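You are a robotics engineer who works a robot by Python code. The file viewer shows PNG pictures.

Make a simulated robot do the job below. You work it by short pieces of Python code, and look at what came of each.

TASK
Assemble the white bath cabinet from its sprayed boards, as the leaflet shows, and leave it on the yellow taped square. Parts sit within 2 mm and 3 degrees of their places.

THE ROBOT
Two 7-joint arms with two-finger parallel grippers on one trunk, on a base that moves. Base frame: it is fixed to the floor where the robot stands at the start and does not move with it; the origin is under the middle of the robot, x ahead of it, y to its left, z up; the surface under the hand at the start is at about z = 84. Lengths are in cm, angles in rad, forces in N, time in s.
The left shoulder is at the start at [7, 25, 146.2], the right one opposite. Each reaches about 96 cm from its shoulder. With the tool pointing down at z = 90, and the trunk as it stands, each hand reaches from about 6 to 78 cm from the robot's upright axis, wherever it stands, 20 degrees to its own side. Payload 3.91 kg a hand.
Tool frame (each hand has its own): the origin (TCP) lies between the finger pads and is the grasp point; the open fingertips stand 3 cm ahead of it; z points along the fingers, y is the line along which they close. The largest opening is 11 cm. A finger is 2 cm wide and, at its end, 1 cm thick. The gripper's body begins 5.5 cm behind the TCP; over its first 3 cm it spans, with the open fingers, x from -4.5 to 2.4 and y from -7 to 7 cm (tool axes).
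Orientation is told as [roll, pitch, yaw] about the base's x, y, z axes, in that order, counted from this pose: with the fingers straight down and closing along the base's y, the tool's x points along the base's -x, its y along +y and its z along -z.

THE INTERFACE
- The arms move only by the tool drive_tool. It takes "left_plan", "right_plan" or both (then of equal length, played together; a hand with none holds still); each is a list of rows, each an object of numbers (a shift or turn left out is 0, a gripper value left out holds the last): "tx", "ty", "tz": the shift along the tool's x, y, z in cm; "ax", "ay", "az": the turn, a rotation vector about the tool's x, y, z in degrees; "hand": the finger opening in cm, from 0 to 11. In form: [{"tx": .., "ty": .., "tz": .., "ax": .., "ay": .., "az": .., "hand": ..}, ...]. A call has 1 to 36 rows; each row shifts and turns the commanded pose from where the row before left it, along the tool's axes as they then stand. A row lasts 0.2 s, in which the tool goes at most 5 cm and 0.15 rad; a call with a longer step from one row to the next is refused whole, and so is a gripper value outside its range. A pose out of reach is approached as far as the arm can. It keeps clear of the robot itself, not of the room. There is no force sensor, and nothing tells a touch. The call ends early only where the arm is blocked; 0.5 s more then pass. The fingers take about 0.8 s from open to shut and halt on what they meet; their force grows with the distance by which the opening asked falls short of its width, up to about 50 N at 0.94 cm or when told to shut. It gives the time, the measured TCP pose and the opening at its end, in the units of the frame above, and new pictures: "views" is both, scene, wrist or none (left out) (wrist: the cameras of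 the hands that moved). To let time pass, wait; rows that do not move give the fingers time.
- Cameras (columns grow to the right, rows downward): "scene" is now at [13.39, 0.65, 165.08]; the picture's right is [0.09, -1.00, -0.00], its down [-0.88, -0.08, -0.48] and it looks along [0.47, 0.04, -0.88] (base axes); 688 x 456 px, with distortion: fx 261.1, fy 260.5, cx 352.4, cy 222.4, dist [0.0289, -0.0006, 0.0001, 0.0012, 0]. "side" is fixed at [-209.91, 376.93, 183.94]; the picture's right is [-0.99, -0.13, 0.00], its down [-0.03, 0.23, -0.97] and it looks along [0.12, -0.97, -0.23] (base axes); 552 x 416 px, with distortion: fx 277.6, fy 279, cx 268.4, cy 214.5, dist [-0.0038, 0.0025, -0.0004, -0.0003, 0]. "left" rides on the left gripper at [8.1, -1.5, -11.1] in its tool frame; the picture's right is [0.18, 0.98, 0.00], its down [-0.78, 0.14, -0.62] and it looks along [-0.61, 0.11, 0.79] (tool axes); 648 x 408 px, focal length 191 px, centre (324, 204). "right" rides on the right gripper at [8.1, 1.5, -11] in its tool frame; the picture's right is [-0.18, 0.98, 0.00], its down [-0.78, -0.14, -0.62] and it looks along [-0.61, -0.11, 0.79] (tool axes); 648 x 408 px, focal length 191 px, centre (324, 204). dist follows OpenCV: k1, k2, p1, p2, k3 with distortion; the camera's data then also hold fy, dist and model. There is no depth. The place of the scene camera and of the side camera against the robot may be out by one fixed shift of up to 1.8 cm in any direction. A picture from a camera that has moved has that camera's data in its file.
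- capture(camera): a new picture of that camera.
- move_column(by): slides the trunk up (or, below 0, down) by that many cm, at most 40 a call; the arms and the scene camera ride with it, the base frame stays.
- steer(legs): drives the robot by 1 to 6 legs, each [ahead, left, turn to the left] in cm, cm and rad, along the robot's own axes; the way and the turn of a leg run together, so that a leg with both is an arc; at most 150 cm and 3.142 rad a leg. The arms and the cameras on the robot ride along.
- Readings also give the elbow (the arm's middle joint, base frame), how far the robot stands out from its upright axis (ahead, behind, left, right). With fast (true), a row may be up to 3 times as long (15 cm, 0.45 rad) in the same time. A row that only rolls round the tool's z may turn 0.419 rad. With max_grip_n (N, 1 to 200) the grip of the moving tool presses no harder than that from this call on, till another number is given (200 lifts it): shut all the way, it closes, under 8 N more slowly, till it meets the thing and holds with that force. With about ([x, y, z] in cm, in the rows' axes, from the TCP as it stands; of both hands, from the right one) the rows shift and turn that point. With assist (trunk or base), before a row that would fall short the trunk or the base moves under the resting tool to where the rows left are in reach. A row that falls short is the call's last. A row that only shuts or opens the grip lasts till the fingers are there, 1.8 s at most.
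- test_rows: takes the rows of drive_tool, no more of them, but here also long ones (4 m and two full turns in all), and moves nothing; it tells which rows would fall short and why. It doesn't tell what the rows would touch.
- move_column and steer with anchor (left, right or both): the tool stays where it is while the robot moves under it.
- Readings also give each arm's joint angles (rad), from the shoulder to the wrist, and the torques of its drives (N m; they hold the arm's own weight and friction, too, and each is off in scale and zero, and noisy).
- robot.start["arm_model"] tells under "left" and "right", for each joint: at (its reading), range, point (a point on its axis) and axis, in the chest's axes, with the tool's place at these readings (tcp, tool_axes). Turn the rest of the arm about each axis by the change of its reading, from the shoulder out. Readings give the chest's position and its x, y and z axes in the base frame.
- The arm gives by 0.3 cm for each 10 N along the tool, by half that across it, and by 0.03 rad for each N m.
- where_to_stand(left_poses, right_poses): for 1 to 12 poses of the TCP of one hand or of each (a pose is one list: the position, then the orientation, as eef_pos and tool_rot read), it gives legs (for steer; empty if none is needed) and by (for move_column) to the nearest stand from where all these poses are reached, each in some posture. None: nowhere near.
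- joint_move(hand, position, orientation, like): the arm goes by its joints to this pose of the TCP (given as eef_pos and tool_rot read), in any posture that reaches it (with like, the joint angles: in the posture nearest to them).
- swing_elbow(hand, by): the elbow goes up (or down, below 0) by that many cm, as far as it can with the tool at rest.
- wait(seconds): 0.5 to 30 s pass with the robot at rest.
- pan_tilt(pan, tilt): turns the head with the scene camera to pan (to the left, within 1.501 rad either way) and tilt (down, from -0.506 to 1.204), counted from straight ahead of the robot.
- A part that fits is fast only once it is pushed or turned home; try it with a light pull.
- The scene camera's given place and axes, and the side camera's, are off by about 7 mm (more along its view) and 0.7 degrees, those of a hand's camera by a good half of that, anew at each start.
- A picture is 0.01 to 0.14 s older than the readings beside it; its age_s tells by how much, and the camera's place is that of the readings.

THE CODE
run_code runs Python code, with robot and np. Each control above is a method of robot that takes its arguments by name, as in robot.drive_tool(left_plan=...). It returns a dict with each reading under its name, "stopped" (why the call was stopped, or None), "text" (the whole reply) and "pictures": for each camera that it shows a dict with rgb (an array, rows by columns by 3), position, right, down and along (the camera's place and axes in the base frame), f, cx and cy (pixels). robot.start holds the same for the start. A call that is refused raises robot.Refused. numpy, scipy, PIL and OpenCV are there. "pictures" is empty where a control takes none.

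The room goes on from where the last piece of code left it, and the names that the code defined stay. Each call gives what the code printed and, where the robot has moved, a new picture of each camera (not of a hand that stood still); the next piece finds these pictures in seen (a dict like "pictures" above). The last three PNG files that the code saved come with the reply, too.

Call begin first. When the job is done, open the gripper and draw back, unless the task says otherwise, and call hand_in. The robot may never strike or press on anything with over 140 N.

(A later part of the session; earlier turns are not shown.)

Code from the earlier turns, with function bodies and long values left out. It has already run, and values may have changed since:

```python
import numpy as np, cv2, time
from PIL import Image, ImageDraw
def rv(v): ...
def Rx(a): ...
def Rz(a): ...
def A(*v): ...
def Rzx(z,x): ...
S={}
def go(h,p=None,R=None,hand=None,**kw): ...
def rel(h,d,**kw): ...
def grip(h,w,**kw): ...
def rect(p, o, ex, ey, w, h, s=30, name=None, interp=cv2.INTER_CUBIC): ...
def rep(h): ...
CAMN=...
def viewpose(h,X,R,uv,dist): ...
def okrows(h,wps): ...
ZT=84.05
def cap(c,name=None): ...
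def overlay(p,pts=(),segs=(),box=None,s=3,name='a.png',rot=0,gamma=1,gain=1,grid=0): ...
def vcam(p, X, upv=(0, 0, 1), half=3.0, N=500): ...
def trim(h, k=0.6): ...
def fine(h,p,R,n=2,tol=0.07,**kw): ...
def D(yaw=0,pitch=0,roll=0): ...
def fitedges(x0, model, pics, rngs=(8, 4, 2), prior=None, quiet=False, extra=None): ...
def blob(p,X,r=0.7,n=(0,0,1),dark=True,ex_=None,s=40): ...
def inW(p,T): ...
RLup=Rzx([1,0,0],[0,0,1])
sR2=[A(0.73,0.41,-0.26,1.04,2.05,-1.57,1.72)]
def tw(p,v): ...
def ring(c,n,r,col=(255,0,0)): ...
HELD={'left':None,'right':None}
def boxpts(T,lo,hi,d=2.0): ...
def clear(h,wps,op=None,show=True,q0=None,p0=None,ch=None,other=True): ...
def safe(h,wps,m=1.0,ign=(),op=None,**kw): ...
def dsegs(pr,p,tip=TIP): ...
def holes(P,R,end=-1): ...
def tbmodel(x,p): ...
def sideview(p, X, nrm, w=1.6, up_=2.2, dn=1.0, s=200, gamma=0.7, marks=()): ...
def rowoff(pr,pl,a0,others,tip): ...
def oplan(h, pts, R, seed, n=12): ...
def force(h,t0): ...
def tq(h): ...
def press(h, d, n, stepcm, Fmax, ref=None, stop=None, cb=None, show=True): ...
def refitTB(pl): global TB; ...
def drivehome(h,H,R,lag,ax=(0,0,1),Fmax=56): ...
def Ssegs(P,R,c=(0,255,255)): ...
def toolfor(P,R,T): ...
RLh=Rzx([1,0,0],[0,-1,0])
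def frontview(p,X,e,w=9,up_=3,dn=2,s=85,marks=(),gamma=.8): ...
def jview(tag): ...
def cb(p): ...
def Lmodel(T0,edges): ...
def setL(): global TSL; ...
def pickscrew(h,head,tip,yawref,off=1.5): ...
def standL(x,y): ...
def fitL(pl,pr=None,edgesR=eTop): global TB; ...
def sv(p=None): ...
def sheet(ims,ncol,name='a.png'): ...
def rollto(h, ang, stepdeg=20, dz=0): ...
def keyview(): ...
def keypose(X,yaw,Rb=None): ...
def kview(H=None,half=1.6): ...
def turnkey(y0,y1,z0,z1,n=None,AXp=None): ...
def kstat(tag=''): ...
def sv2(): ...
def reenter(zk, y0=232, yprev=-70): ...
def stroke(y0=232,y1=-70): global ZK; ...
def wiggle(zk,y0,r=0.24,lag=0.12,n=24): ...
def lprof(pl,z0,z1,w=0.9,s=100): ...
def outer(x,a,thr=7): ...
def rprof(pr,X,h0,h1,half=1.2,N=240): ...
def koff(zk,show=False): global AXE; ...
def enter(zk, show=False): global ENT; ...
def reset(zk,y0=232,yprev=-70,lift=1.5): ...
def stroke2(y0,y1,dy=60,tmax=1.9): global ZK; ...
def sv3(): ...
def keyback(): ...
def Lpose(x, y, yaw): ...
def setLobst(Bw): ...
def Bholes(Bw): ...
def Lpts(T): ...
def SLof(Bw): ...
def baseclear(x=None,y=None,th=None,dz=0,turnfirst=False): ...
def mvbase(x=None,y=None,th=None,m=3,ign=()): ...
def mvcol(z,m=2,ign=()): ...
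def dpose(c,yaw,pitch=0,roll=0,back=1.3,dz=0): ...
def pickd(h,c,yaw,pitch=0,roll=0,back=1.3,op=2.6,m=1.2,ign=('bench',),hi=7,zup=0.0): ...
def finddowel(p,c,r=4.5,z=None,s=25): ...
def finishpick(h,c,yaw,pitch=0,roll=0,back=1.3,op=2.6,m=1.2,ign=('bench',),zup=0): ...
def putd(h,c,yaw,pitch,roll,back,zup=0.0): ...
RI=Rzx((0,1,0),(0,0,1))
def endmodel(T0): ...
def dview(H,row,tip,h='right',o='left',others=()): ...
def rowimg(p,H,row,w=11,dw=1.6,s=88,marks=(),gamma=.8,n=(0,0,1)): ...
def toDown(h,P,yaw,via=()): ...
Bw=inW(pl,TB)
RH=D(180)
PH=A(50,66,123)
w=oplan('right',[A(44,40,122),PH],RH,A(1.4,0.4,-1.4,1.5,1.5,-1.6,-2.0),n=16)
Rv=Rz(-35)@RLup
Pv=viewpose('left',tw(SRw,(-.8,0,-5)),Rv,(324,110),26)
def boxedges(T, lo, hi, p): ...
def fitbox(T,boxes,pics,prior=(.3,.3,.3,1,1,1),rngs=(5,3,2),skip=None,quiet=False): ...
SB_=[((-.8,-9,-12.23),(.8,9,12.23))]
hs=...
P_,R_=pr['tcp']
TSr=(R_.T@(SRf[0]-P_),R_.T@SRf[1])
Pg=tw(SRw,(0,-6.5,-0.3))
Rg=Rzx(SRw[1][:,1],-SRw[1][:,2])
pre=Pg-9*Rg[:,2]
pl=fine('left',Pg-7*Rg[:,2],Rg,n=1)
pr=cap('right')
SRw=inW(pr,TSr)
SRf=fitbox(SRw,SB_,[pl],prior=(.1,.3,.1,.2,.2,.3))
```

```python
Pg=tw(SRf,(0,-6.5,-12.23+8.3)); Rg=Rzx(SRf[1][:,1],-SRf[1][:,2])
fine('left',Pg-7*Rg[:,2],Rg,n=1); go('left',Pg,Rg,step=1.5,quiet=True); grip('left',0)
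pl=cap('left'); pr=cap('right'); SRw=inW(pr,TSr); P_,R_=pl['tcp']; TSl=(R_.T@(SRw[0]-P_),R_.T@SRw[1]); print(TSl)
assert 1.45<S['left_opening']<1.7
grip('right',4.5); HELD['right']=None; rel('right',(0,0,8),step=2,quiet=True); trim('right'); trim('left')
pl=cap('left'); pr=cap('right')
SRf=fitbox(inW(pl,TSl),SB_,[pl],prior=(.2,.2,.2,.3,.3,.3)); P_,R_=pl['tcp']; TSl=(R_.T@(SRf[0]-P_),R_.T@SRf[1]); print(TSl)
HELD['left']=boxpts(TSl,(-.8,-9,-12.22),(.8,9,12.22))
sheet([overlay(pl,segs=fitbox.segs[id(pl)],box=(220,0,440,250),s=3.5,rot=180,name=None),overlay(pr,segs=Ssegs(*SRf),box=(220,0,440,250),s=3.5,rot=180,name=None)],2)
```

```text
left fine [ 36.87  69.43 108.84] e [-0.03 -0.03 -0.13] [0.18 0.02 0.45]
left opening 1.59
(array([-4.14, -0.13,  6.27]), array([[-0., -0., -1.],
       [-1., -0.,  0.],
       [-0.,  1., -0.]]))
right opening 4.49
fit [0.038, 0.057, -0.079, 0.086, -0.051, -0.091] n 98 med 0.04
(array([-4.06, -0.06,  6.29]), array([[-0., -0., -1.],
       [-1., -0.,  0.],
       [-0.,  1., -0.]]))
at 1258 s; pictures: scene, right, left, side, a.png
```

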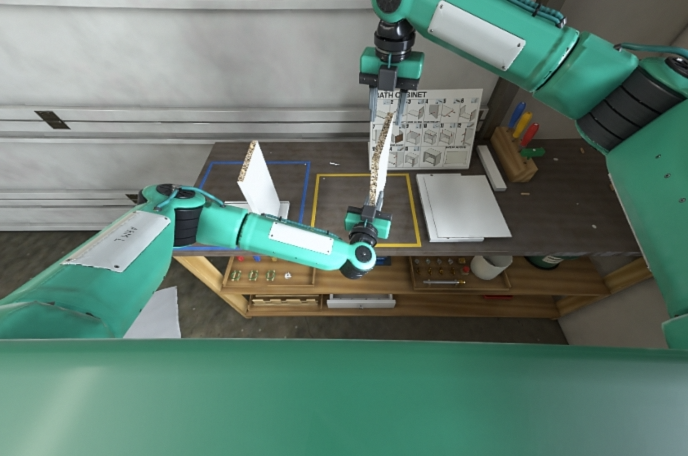

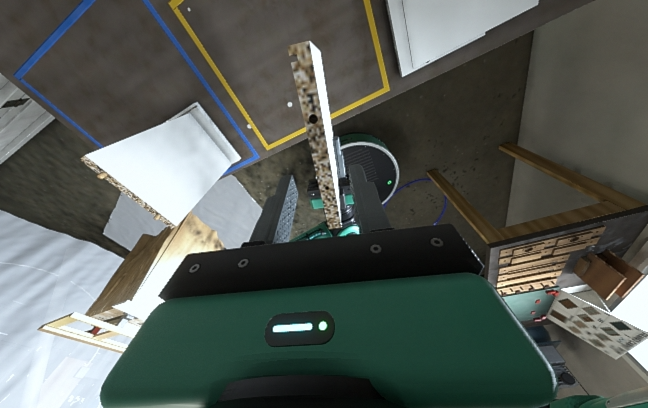

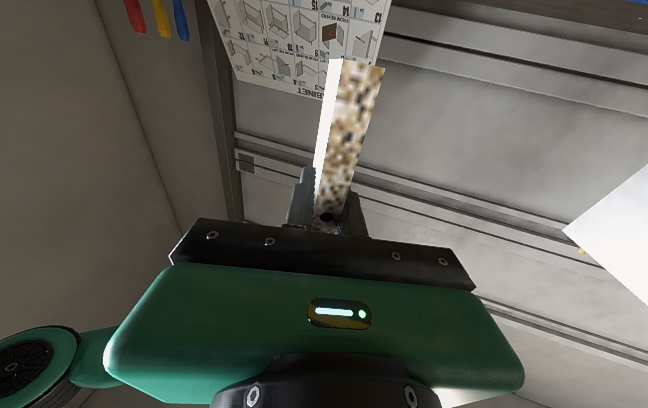

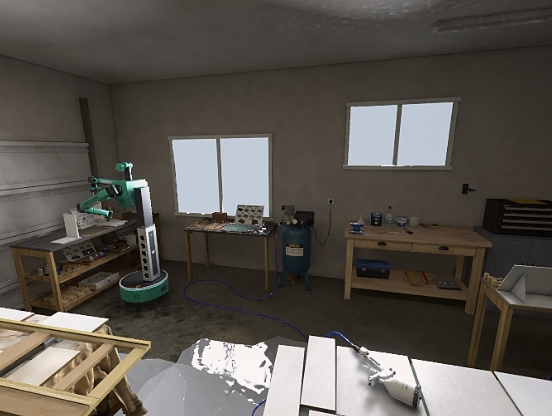

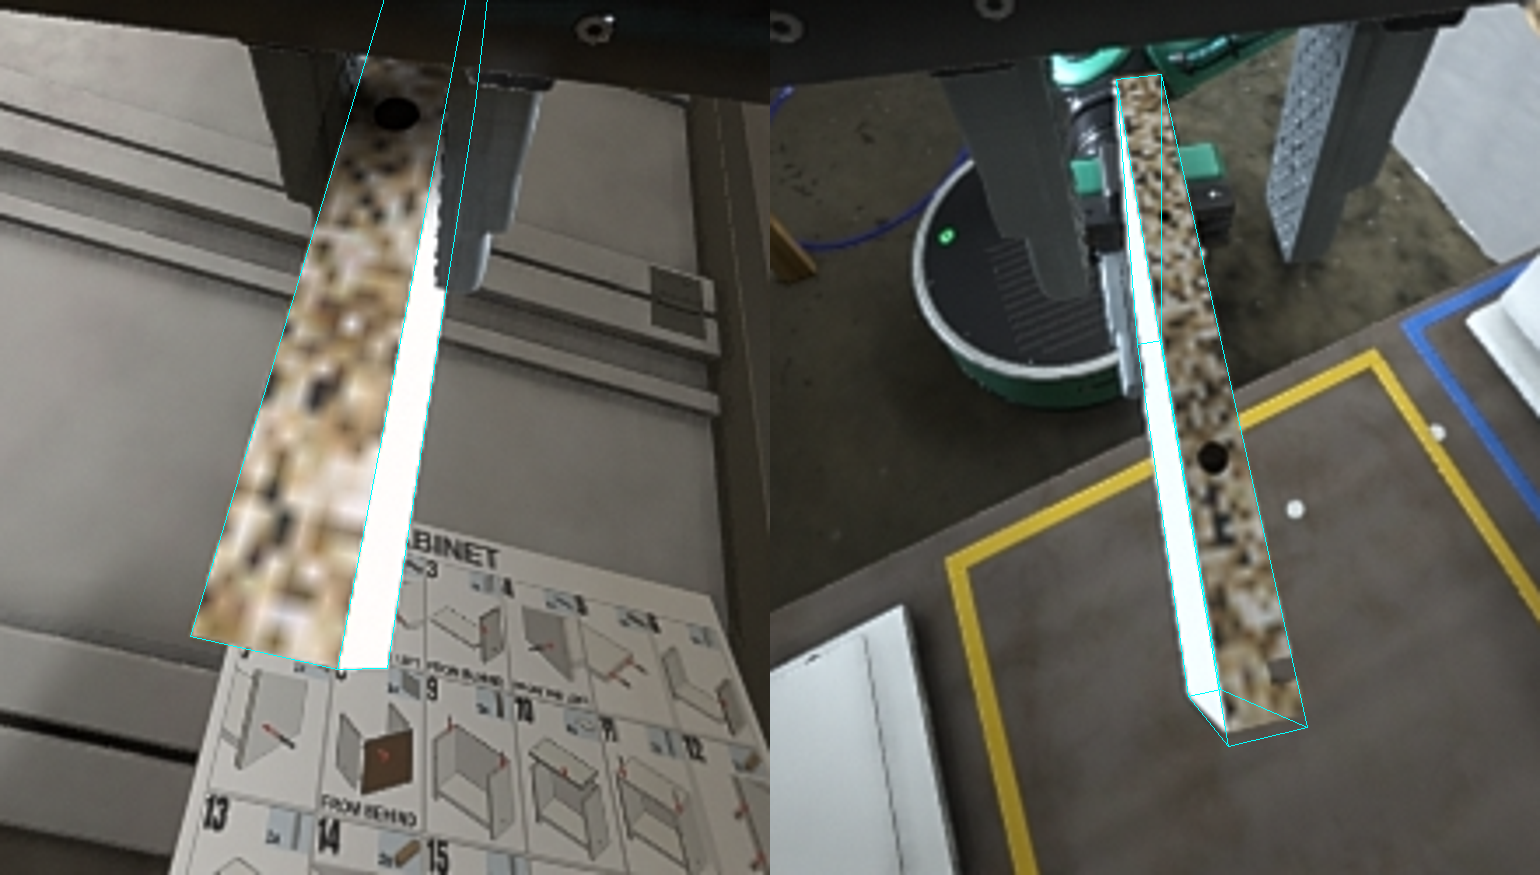

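```python
safe('right',[(A(50,58,134),D(140)),(A(44,42,126),D(80))],m=1.5,quiet=True)
Pn=A(42,76,120)
safe('left',[(A(43,70,116),Rg),(Pn,RLh)],m=2,step=2.5,astep=5)
mvbase(-10,100,0); rep('left'); rep('right')
RC=Rx(12)@RI; camP=A(53.6,84,112); PC=camP-RC@CAMN['right'][0]; print(PC,RC[:,2])
w=oplan('right',[A(48,74,114),PC+A(0,-6,0)],RC,sR2[0]); clear('right',w+[(PC,RC)]); print(okrows('right',w+[(PC,RC)]))
```

```text
left pos [ 41.68  75.71 119.73] err [-0.32 -0.29 -0.27] aerr [ 0.34 -0.47 -0.14] open 1.59 q [ 0.84  0.47 -1.46  2.06  2.44  1.54 -0.1 ] elb [ 20. 113. 118.]
baseW [-9.94 99.87 -0.95]
left pos [ 47.28 103.65 119.81] err [0. 0. 0.] aerr [0. 0. 0.] open 1.59 q [ 0.83  0.47 -1.46  2.07  2.44  1.54 -0.09] elb [ 25. 141. 118.]
right pos [ 49.28  70.17 125.88] err [0. 0. 0.] aerr [0. 0. 0.] open 4.49 q [ 1.48  0.9  -1.36  1.77  1.53 -1.71 -0.55] elb [ 23.  44. 140.]
[ 52.1   96.44 106.36] [0.   0.98 0.21]
clear {'B': 1.7} ikerr 0.00 marg 0.03 q [ 0.71  0.41 -1.07  1.08  2.81 -1.11  1.12]
(True, 'every row is in reach')
at 1269 s; pictures: scene, right, left, side
```

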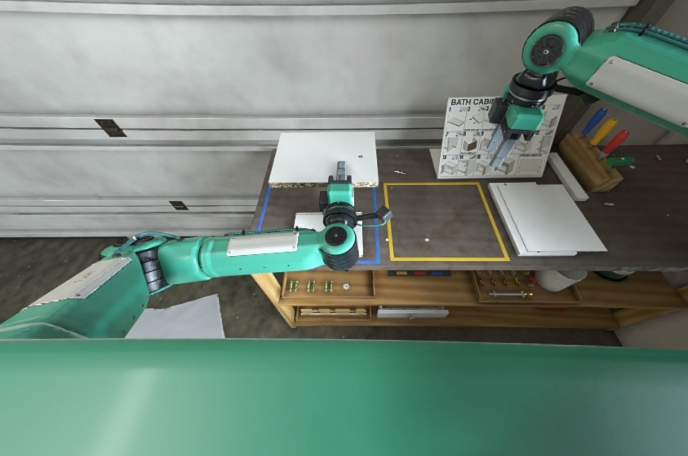

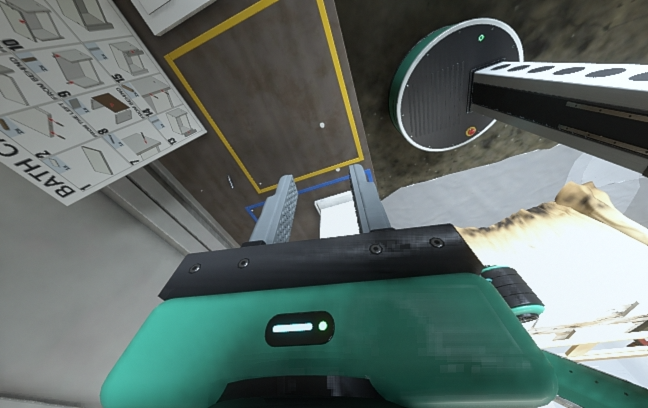

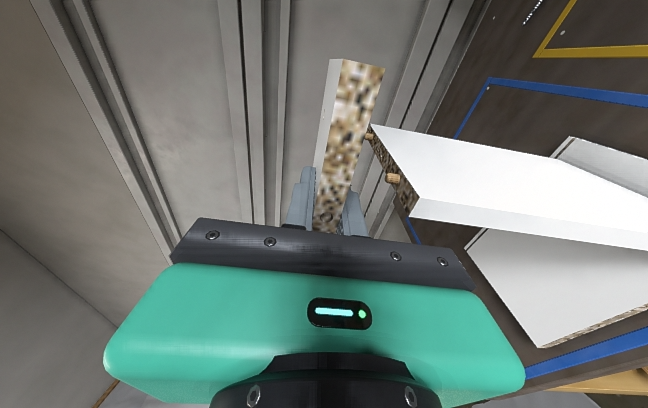

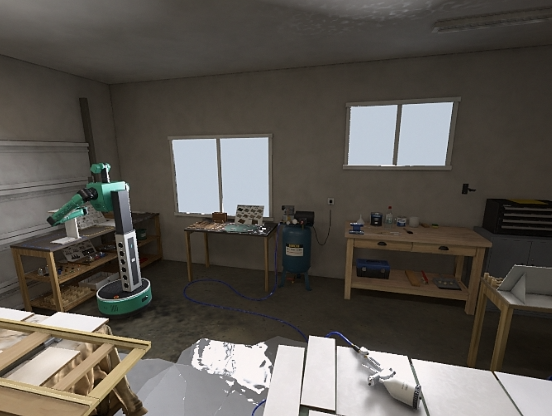

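```python
safe('left',[(A(47.5,106,128),RLh)],m=2,quiet=True); mvcol(134)
RC=Rx(10)@RI; camP=A(53.6,83.6,112.3); PC=camP-RC@CAMN['right'][0]
w=oplan('right',[A(48,74,112),PC+A(0,-6,0)],RC,sR2[0]); safe('right',w+[(PC,RC)],m=1.5); 
pr=cap('right'); pl=cap('left')
Bf=fitbox(Bw,[((-14.4,-8.4,-.8),(14.4,8.4,.8))],[pr,pl],prior=(.3,.3,.1,.3,.3,.6)); print(Bf[0])
sheet([overlay(pr,segs=fitbox.segs[id(pr)],box=(170,0,480,130),s=5,name=None),overlay(pl,segs=fitbox.segs[id(pl)],box=(300,30,648,260),s=3,name=None,rot=-90)],1)
```

```text
chest z 133.8
right pos [ 52.3   95.69 106.22] err [ 0.2  -0.15 -0.01] aerr [-0.33 -0.04  0.06] open 4.49 q [ 0.59  0.4  -0.72  1.33  2.41 -1.07  1.5 ] elb [ 19.  60. 104.]
fit [0.172, 0.005, 0.03, -0.063, -0.607, 0.171] n 314 med 0.23
[ 53.73 102.05  99.91]
at 1279 s; pictures: scene, right, left, side, a.png
```

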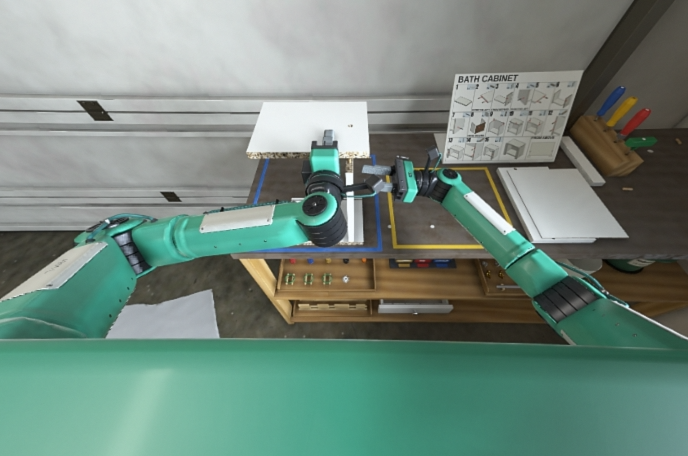

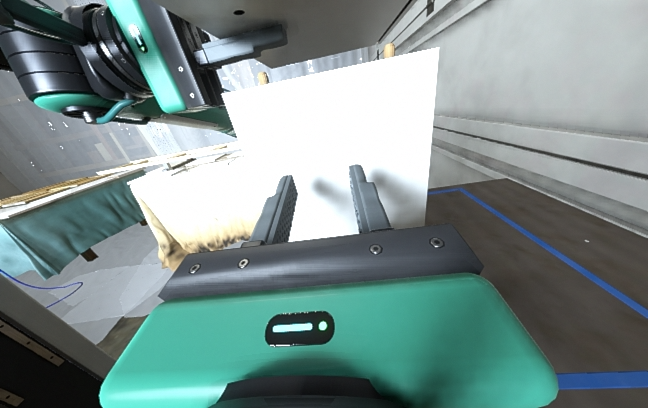

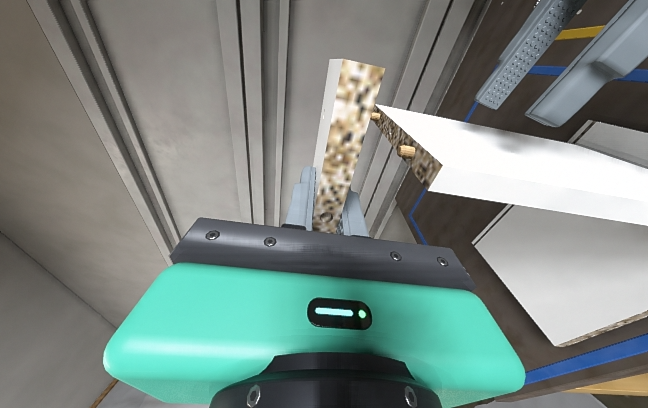

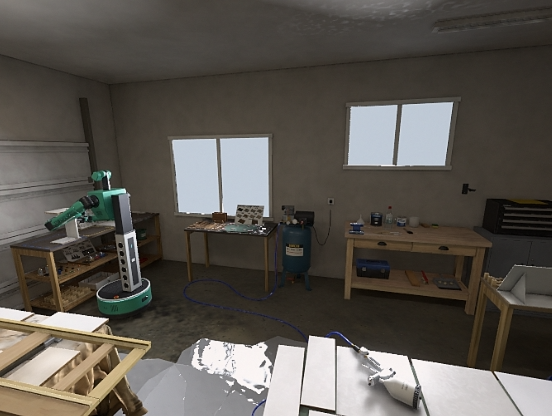

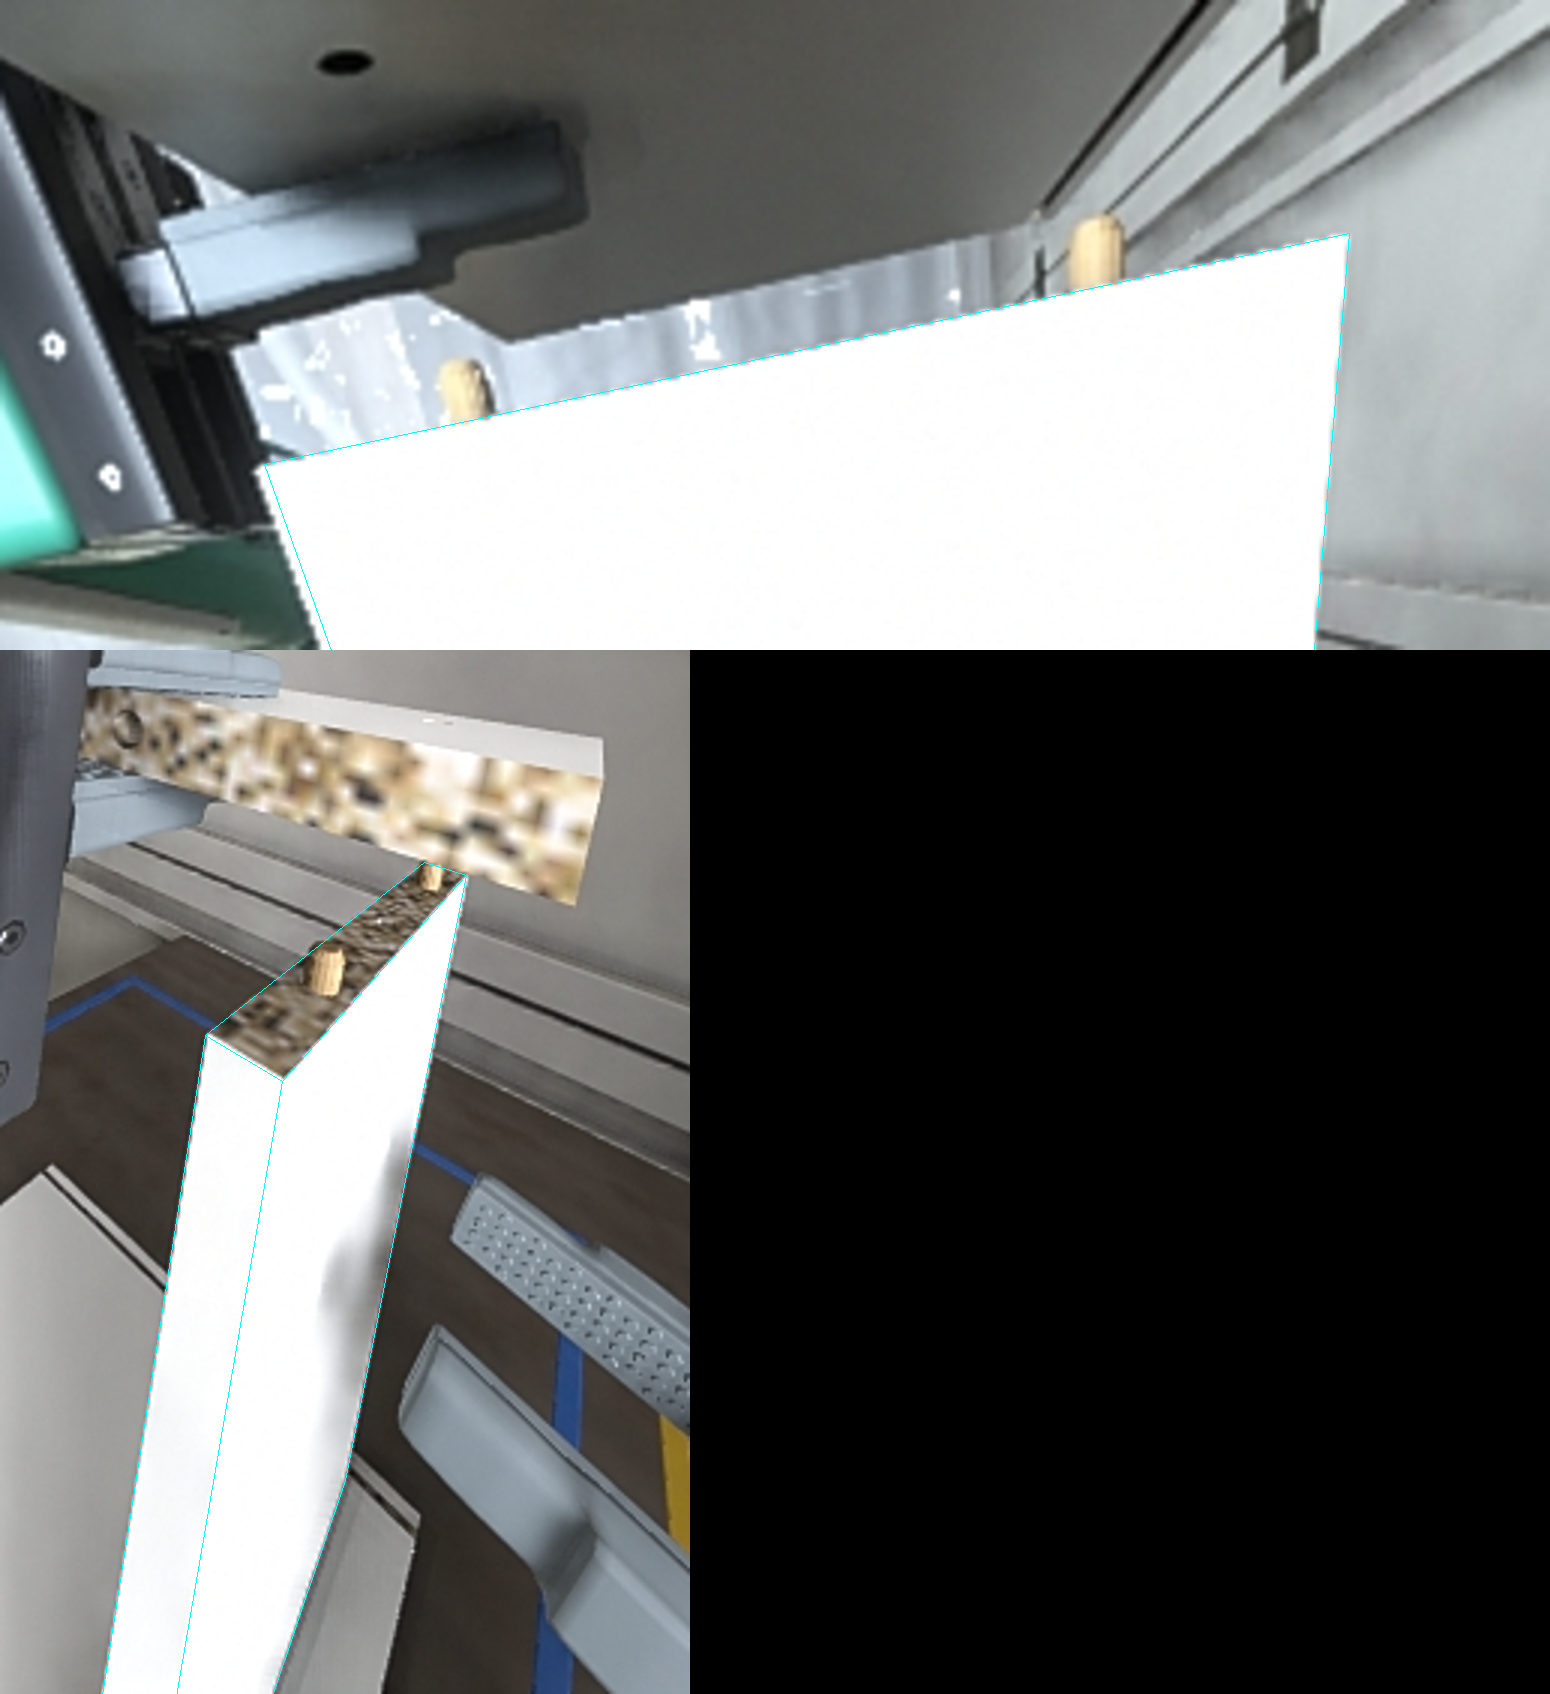

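```python
Bw=(Bf[0],Lpose(0,0,180)[1]); yawB=np.degrees(np.arctan2(Bf[1][1,1],Bf[1][0,1])); Bw=(A(*tw(Bf,(14.4,0,0))[:2],ZT+16),Lpose(0,0,180+yawB)[1]); print(Bw[0],yawB); setLobst(Bw)
SRt=(tw(Bw,(15.2,0.6,8.42)),Bw[1])
Pt,Rt=toolfor(*SRt,TSl)
safe('left',[(Pt+A(0,0,2.5),Rt)],m=1,quiet=True); fine('left',Pt+A(0,0,1.35),Rt,step=0.8)
BB_=[((-14.4,-8.4,-.8),(14.4,8.4,.8))]
def joint6():
    pl=cap('left'); pr=cap('right'); Sn=inW(pl,TSl)
    Bl=fitbox(Bw,BB_,[pl],prior=(.1,.3,.3,.5,.5,.8),quiet=True,skip=lambda p,a,b:a[0]<0 and b[0]<0)
    for a in(3.5,13.5):
        print(' left cam: hole - dowel tip',tw(Sn,(-.8,-9+a,-8.42))-tw(Bl,(15.3,-8.4+a,0)))
    i2=overlay(vcam(pl,tw(Bw,(14.9,-8.4,0)),half=4.5,N=720),segs=fitbox.segs[id(pl)]+Ssegs(*Sn,(0,255,0)),s=1,name=None)
    Hm=tw(Bw,(14.4,0.1,0))
    i1=frontview(pr,Hm,Bw[1][:,1],w=9.8,up_=3,dn=0.6,s=100,marks=(-5,0,5))
    sheet([i1,i2],1)
joint6()
```

```text
[ 53.74 102.1  100.05] 0.10172269616002501
left fine [ 48.   106.39 116.63] e [-0.01 -0.08  0.07] [-0.22  0.05 -0.02]
 left cam: hole - dowel tip [-0.33 -0.21  0.65]
 left cam: hole - dowel tip [-0.32 -0.12  0.7 ]
at 1282 s; pictures: scene, left, side, a.png
```

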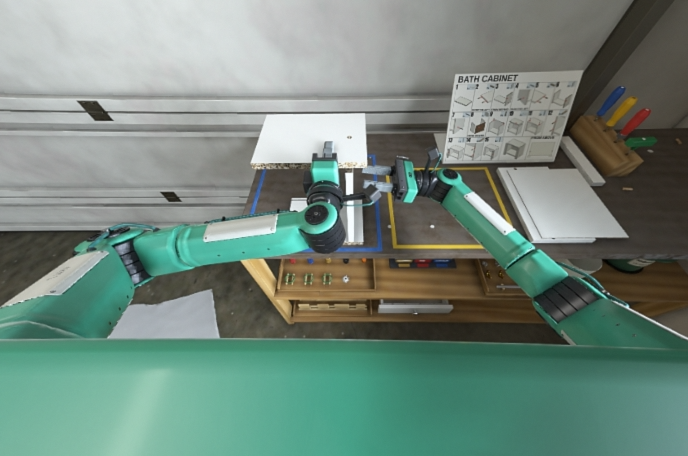

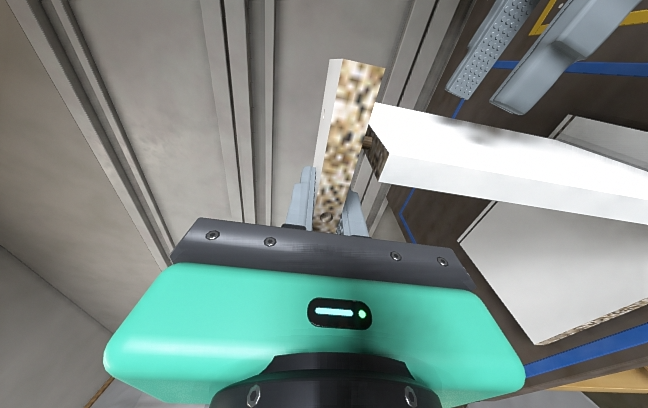

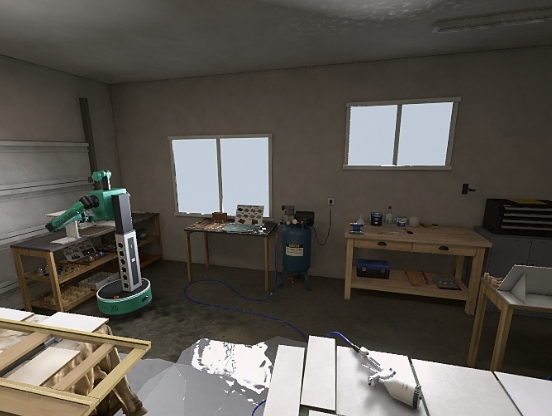

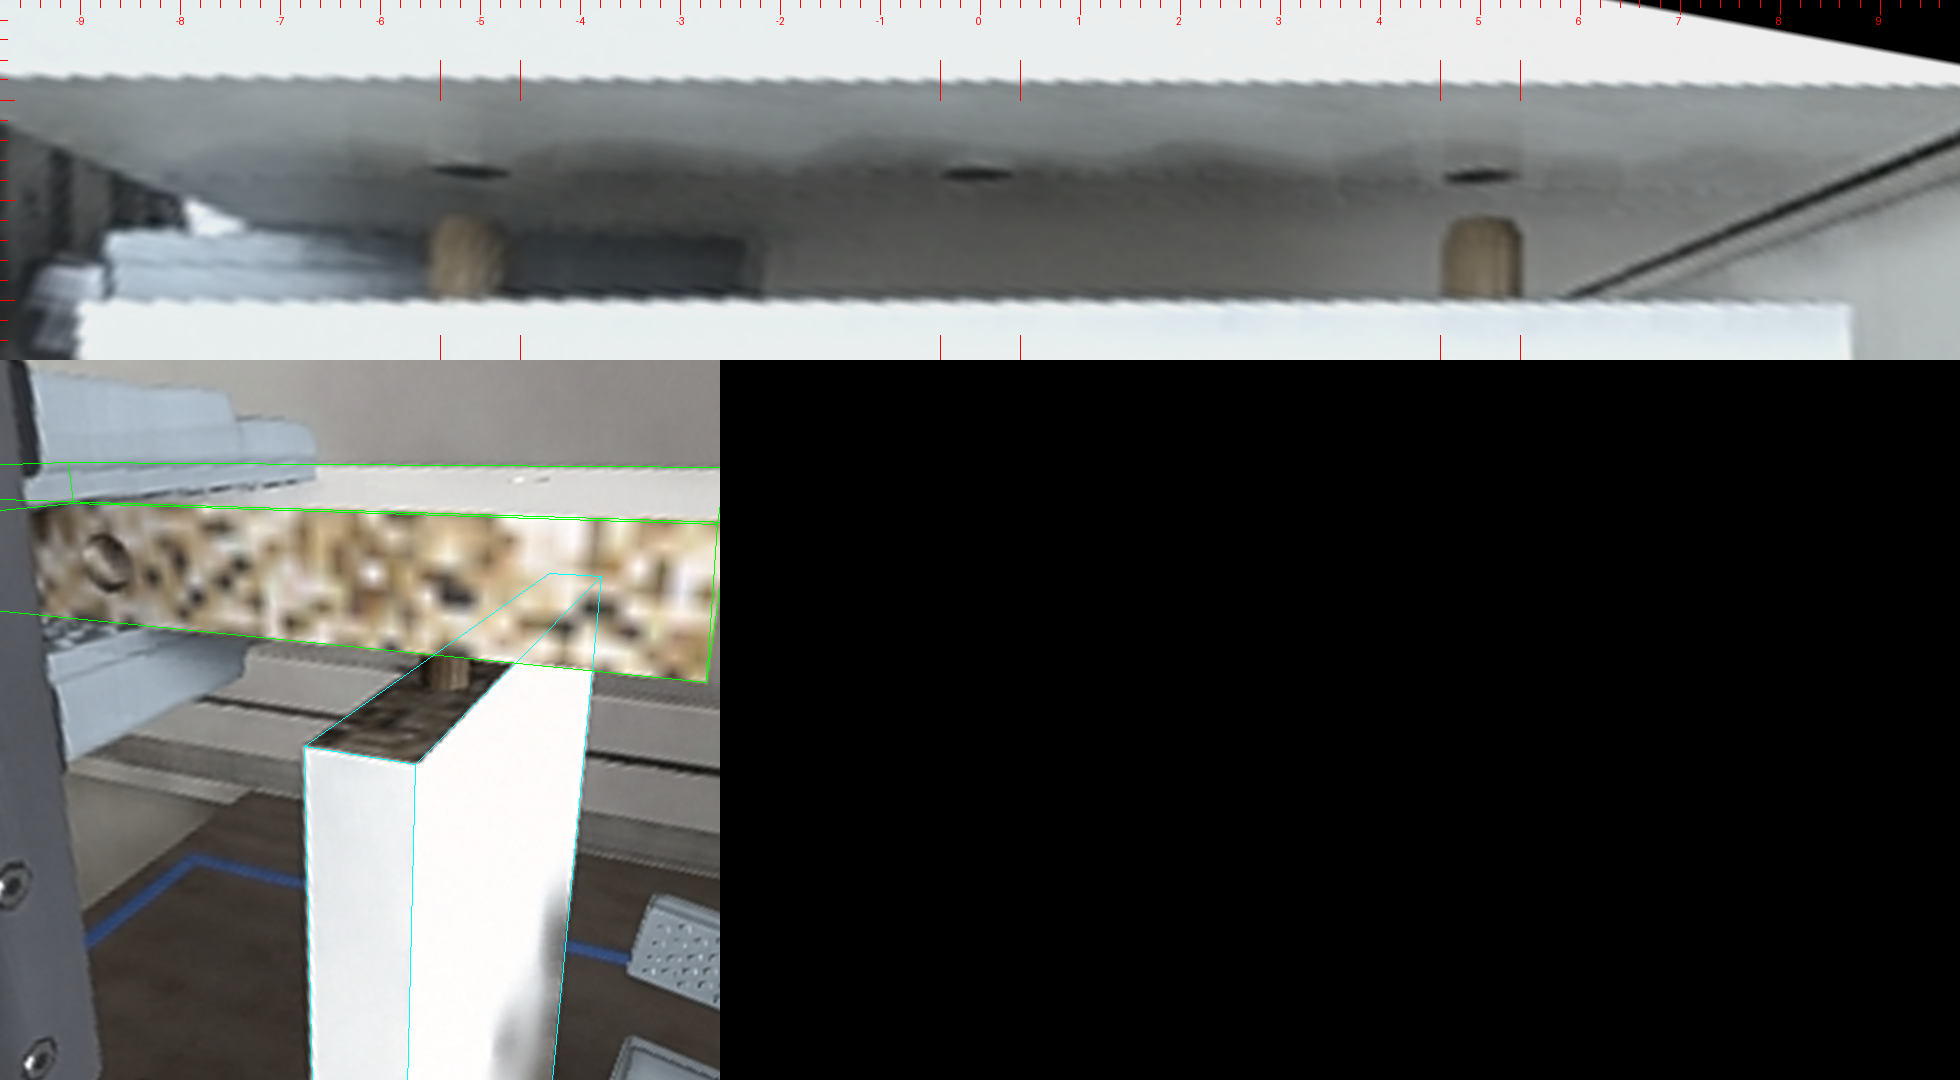

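```python
def joint6b():
    pl=cap('left'); Sn=inW(pl,TSl)
    X=tw(Sn,(-.8,-9,-8.42)); e=-Sn[1][:,2]; up_=Sn[1][:,0]; s=200
    a=rect(pl,X-2*e+2*up_,e,-up_,6.4,5.5,s); im=Image.fromarray(a); d=ImageDraw.Draw(im)
    for k in(-.8,.8,3.81): d.line([((2+k)*s,0),((2+k)*s,5.5*s)],fill=(255,0,0))
    d.line([(0,2*s),(6.4*s,2*s)],fill=(255,0,0))
    # B fitted with its place along the row tied to the side's
    dx=(tw(Sn,(0,-9,-8.42))-tw(Bw,(14.4,-8.4,0)))@Bw[1][:,1]
    B0=(Bw[0]+dx*Bw[1][:,1],Bw[1])
    E=[e_ for e_ in boxedges(B0,(4,-8.4,-.8),(14.4,8.4,.8),pl) if not(e_[0][0]==4 and e_[1][0]==4)]
    def m(x,p):
        R=Rz(x[2])@Rx(x[3])@B0[1]; P=tw(B0,(14.4,-8.4,0))+A(0,x[0],x[1])-R@A(14.4,-8.4,0); m.T=(P,R); out=[]
        for a,b in E:
            a=a.copy(); b=b.copy()
            if a[1]!=b[1]: b[1]=-5.2
            elif a[1]>0:
                if a[0]==b[0]: continue
                b[0]=10
            out.append((P+R@a,P+R@b,None,0))
        return out
    x=fitedges(np.zeros(4),m,[pl],rngs=(4,2),prior=[.4,.4,1,1]); m(x,pl)
    for a in(3.5,13.5): print(' hole - dowel tip',tw(Sn,(-.8,-9+a,-8.42))-tw(m.T,(15.3,-8.4+a,0)))
    return im
joint6b().save('a.png')
```

```text
fit [0.015, 0.035, -0.338, 0.148] n 80 med 0.31
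 hole - dowel tip [-0.   -0.07  0.5 ]
 hole - dowel tip [-0.   -0.02  0.49]
at 1282 s; pictures: a.png
```

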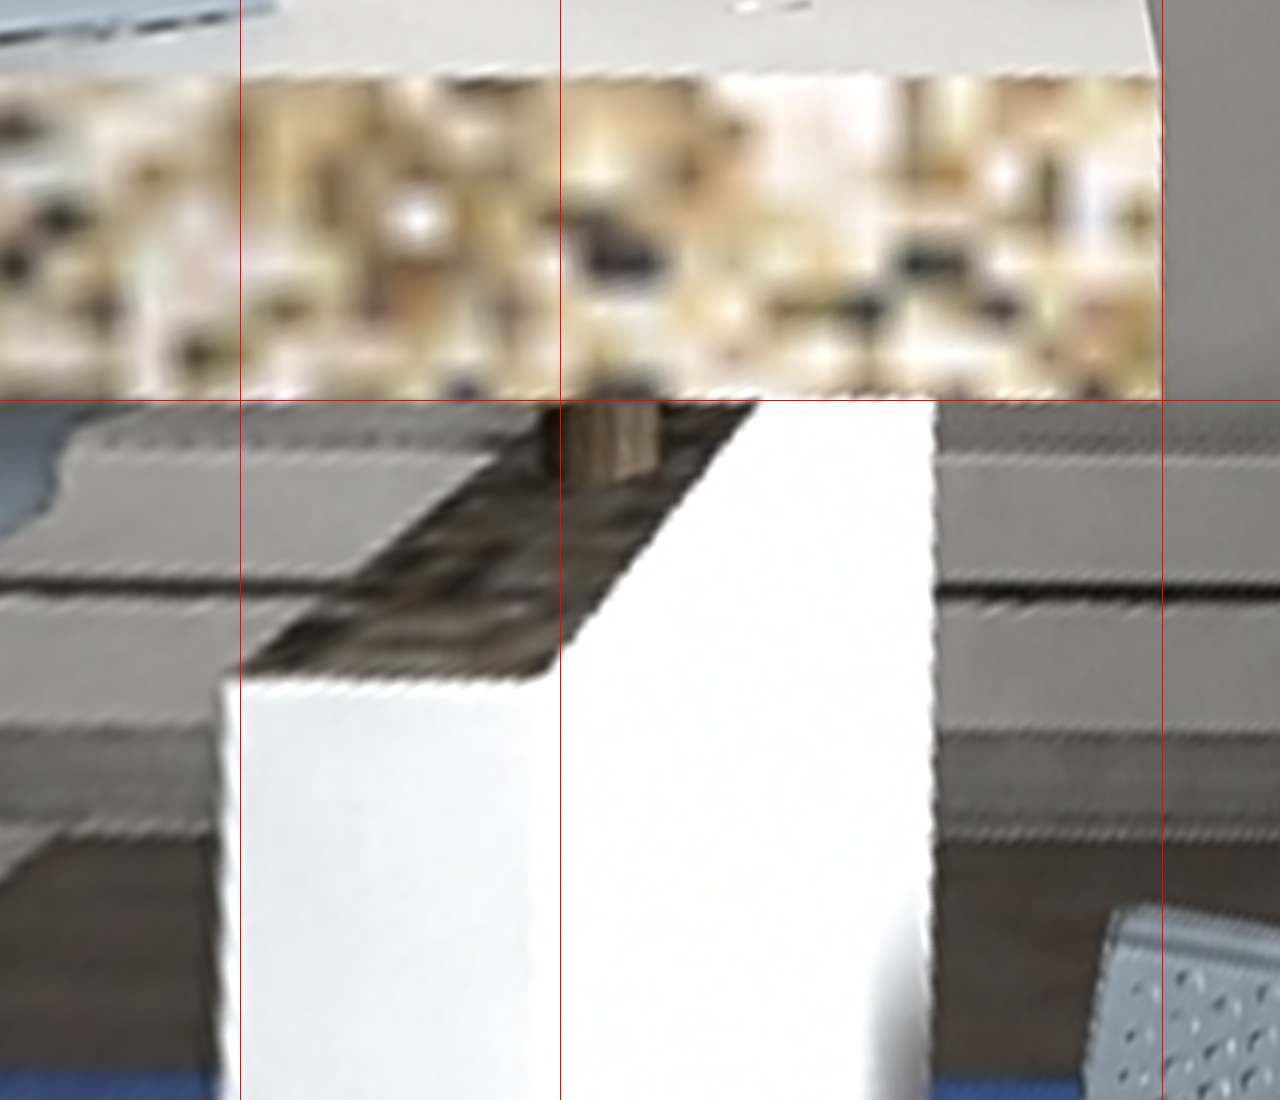

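```python
rel('left',(0,0.07,-0.15),quiet=True); im=joint6b()
log=press('left',(0,0,-1),5,0.2,7)
pr=cap('right'); Hm=tw(Bw,(14.4,0.1,0))
i1=frontview(pr,Hm,Bw[1][:,1],w=9.8,up_=3,dn=0.6,s=100,marks=(-5,0,5)); i2=joint6b().resize((640,550))
sheet([i1,i2],1); rep('left')
```

```text
fit [0.048, -0.105, -0.343, -0.015] n 88 med 0.23
 hole - dowel tip [-0.   -0.01  0.28]
 hole - dowel tip [-0.    0.04  0.27]
press (travel,lag,N) [(0.11, 0.09, 1), (0.33, 0.07, 1), (0.46, 0.14, 2), (0.63, 0.17, 7), (0.65, 0.35, 12)]
fit [0.133, -0.086, -0.291, 0.01] n 86 med 0.35
 hole - dowel tip [ 0.01 -0.03 -0.35]
 hole - dowel tip [ 0.01  0.02 -0.24]
left pos [ 47.85 106.44 115.66] err [-0.17 -0.09  0.25] aerr [-0.38 -0.61 -0.09] open 1.59 q [ 0.88  0.54 -1.4   2.15  2.53  1.52 -0.13] elb [ 25. 144. 112.]
at 1286 s; pictures: scene, left, side, a.png
```

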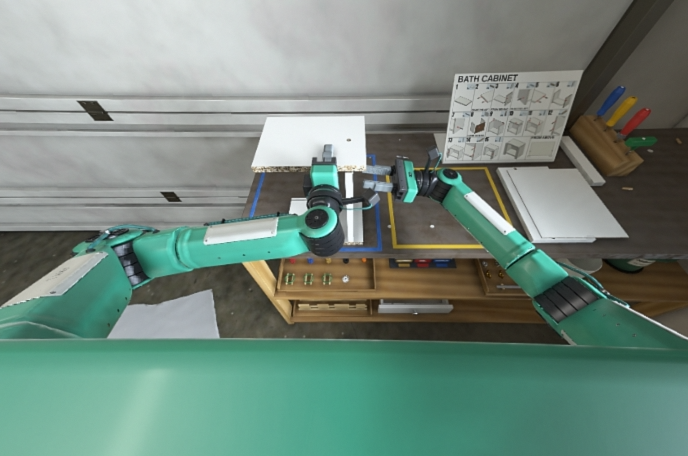

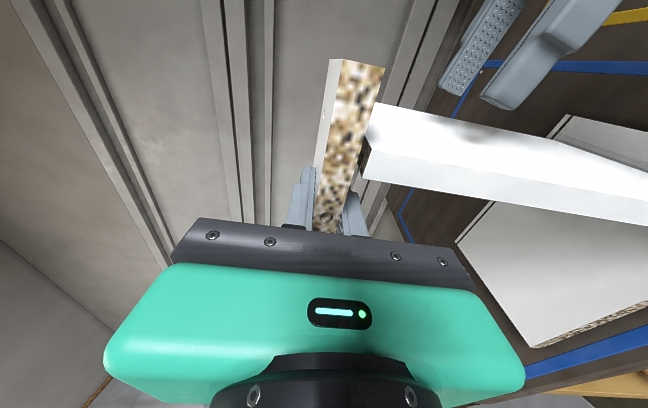

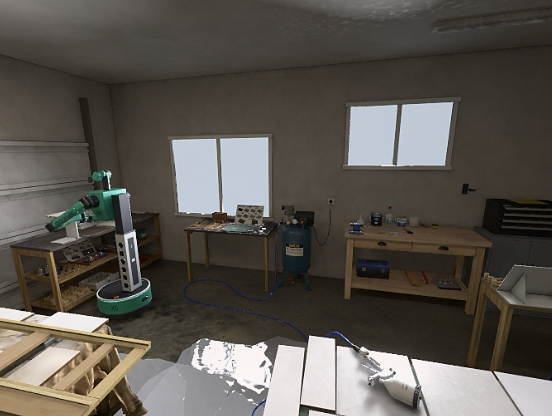

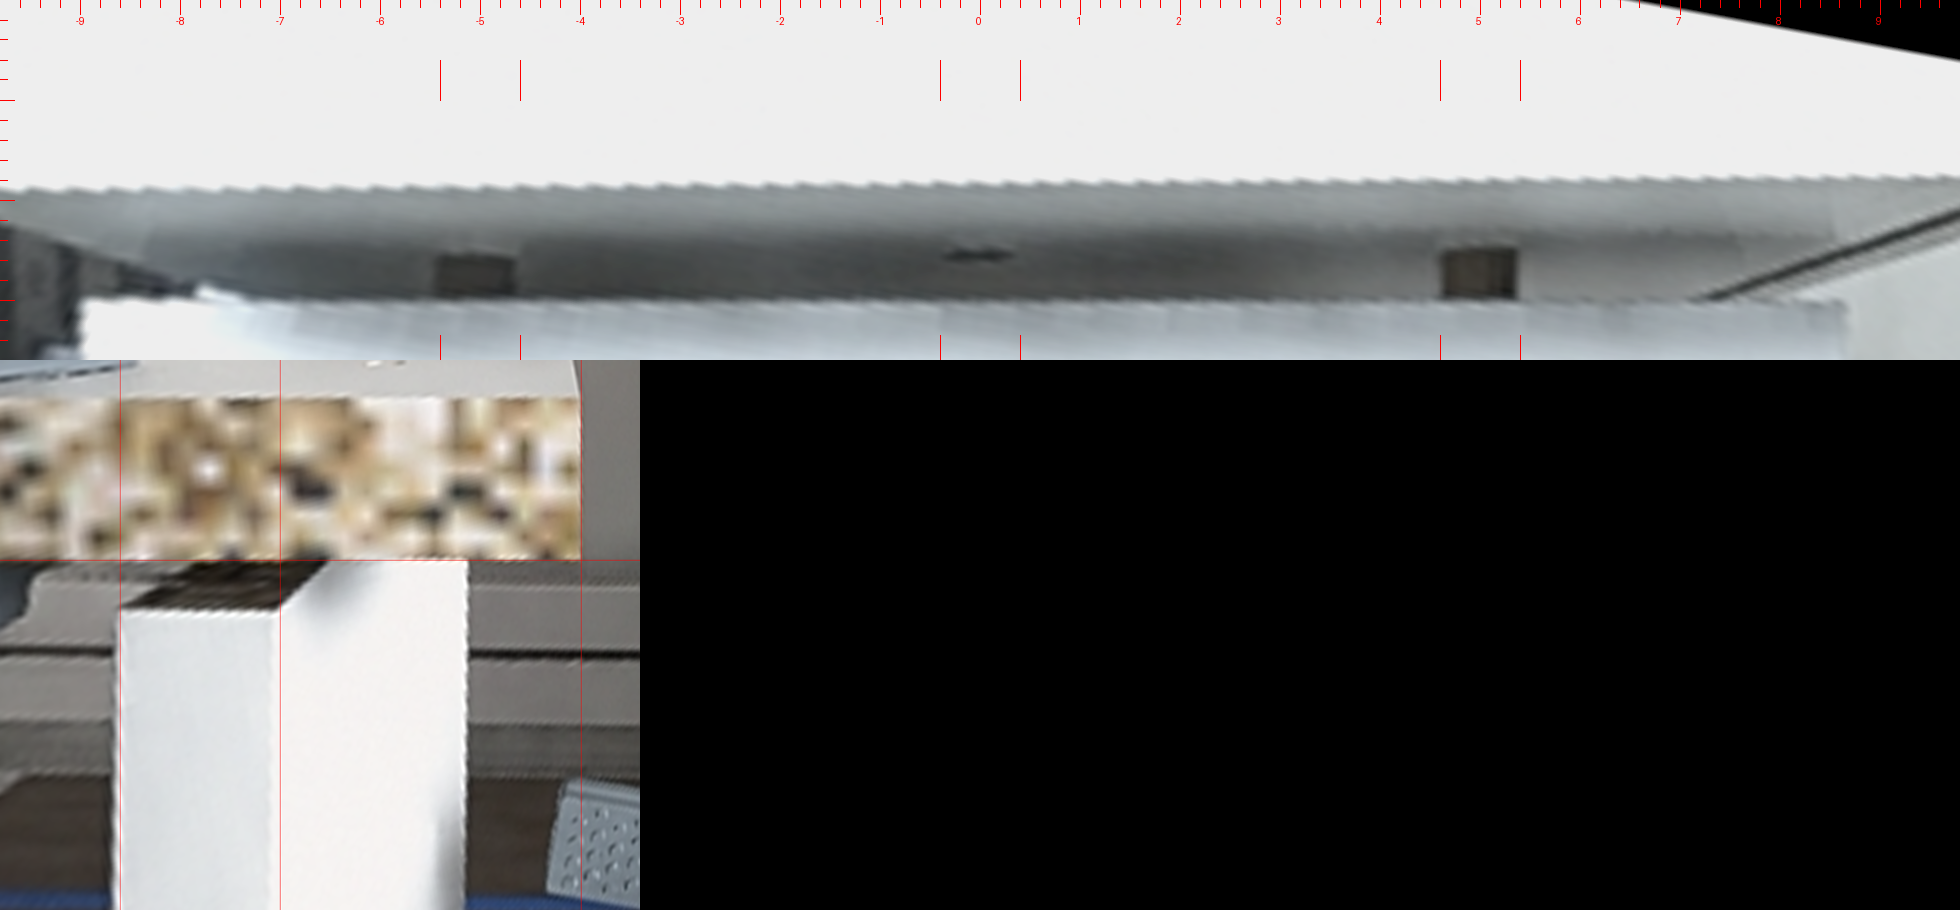

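```python
TOPS=tw(Bw,(16,0.1,0))
safe('right',[(PC+A(0,-10,0),RC)],m=1.5,quiet=True)
toDown('right',TOPS+A(0,-8,12),90,via=[A(54,80,112),A(54,84,126)])
safe('right',[(TOPS+A(0,0,7),D(90),6)],m=1.5,quiet=True); trim('right')
fine('right',TOPS+A(0,0,4.2),D(90),n=1,step=1.2); rep('right')
def cb6(p):
    pl=cap('left'); Sn=inW(pl,TSl); print('   side z front/back %.2f %.2f'%(tw(Sn,(.8,-9,-8.42))[2],tw(Sn,(.8,9,-8.42))[2]),'tips %.2f'%tw(p,(0,0,3))[2])
go('left',Pt+A(0,0.07,0.05),Rt,step=0.3,quiet=True)
log=press('right',(0,0,-1),9,0.4,48,cb=cb6)
joint6b().save('a.png')
```

```text
right fine [ 53.9  101.96 120.25] e [ 0.06 -0.13  0.  ] [ 0.06  0.02 -0.08]
right pos [ 54.   101.92 120.31] err [ 0.17 -0.17  0.06] aerr [ 0.    0.06 -0.08] open 5.96 q [ 1.59  0.17 -1.45  1.34  1.56 -1.69 -0.42] elb [ 37.  69. 135.]
   side z front/back 116.32 116.52 tips 116.84
   side z front/back 116.31 116.50 tips 116.33
   side z front/back 116.28 116.43 tips 116.37
   side z front/back 116.23 116.36 tips 116.19
   side z front/back 115.99 116.06 tips 115.94
   side z front/back 115.99 116.06 tips 115.94
   side z front/back 115.98 116.06 tips 115.94
   side z front/back 115.95 116.02 tips 115.90
   side z front/back 115.95 116.03 tips 115.90
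press (travel,lag,N) [(0.42, -0.02, 0), (0.92, -0.12, 2), (0.89, 0.31, 9), (1.07, 0.53, 14), (1.31, 0.69, 19), (1.31, 1.09, 26), (1.32, 1.48, 33), (1.35, 1.85, 43), (1.35, 2.25, 51)]
fit [0.1, -0.099, -0.359, 0.034] n 74 med 0.38
 hole - dowel tip [ 0.   -0.02 -0.88]
 hole - dowel tip [ 0.    0.02 -0.84]
at 1304 s; pictures: scene, right, left, side, a.png
```

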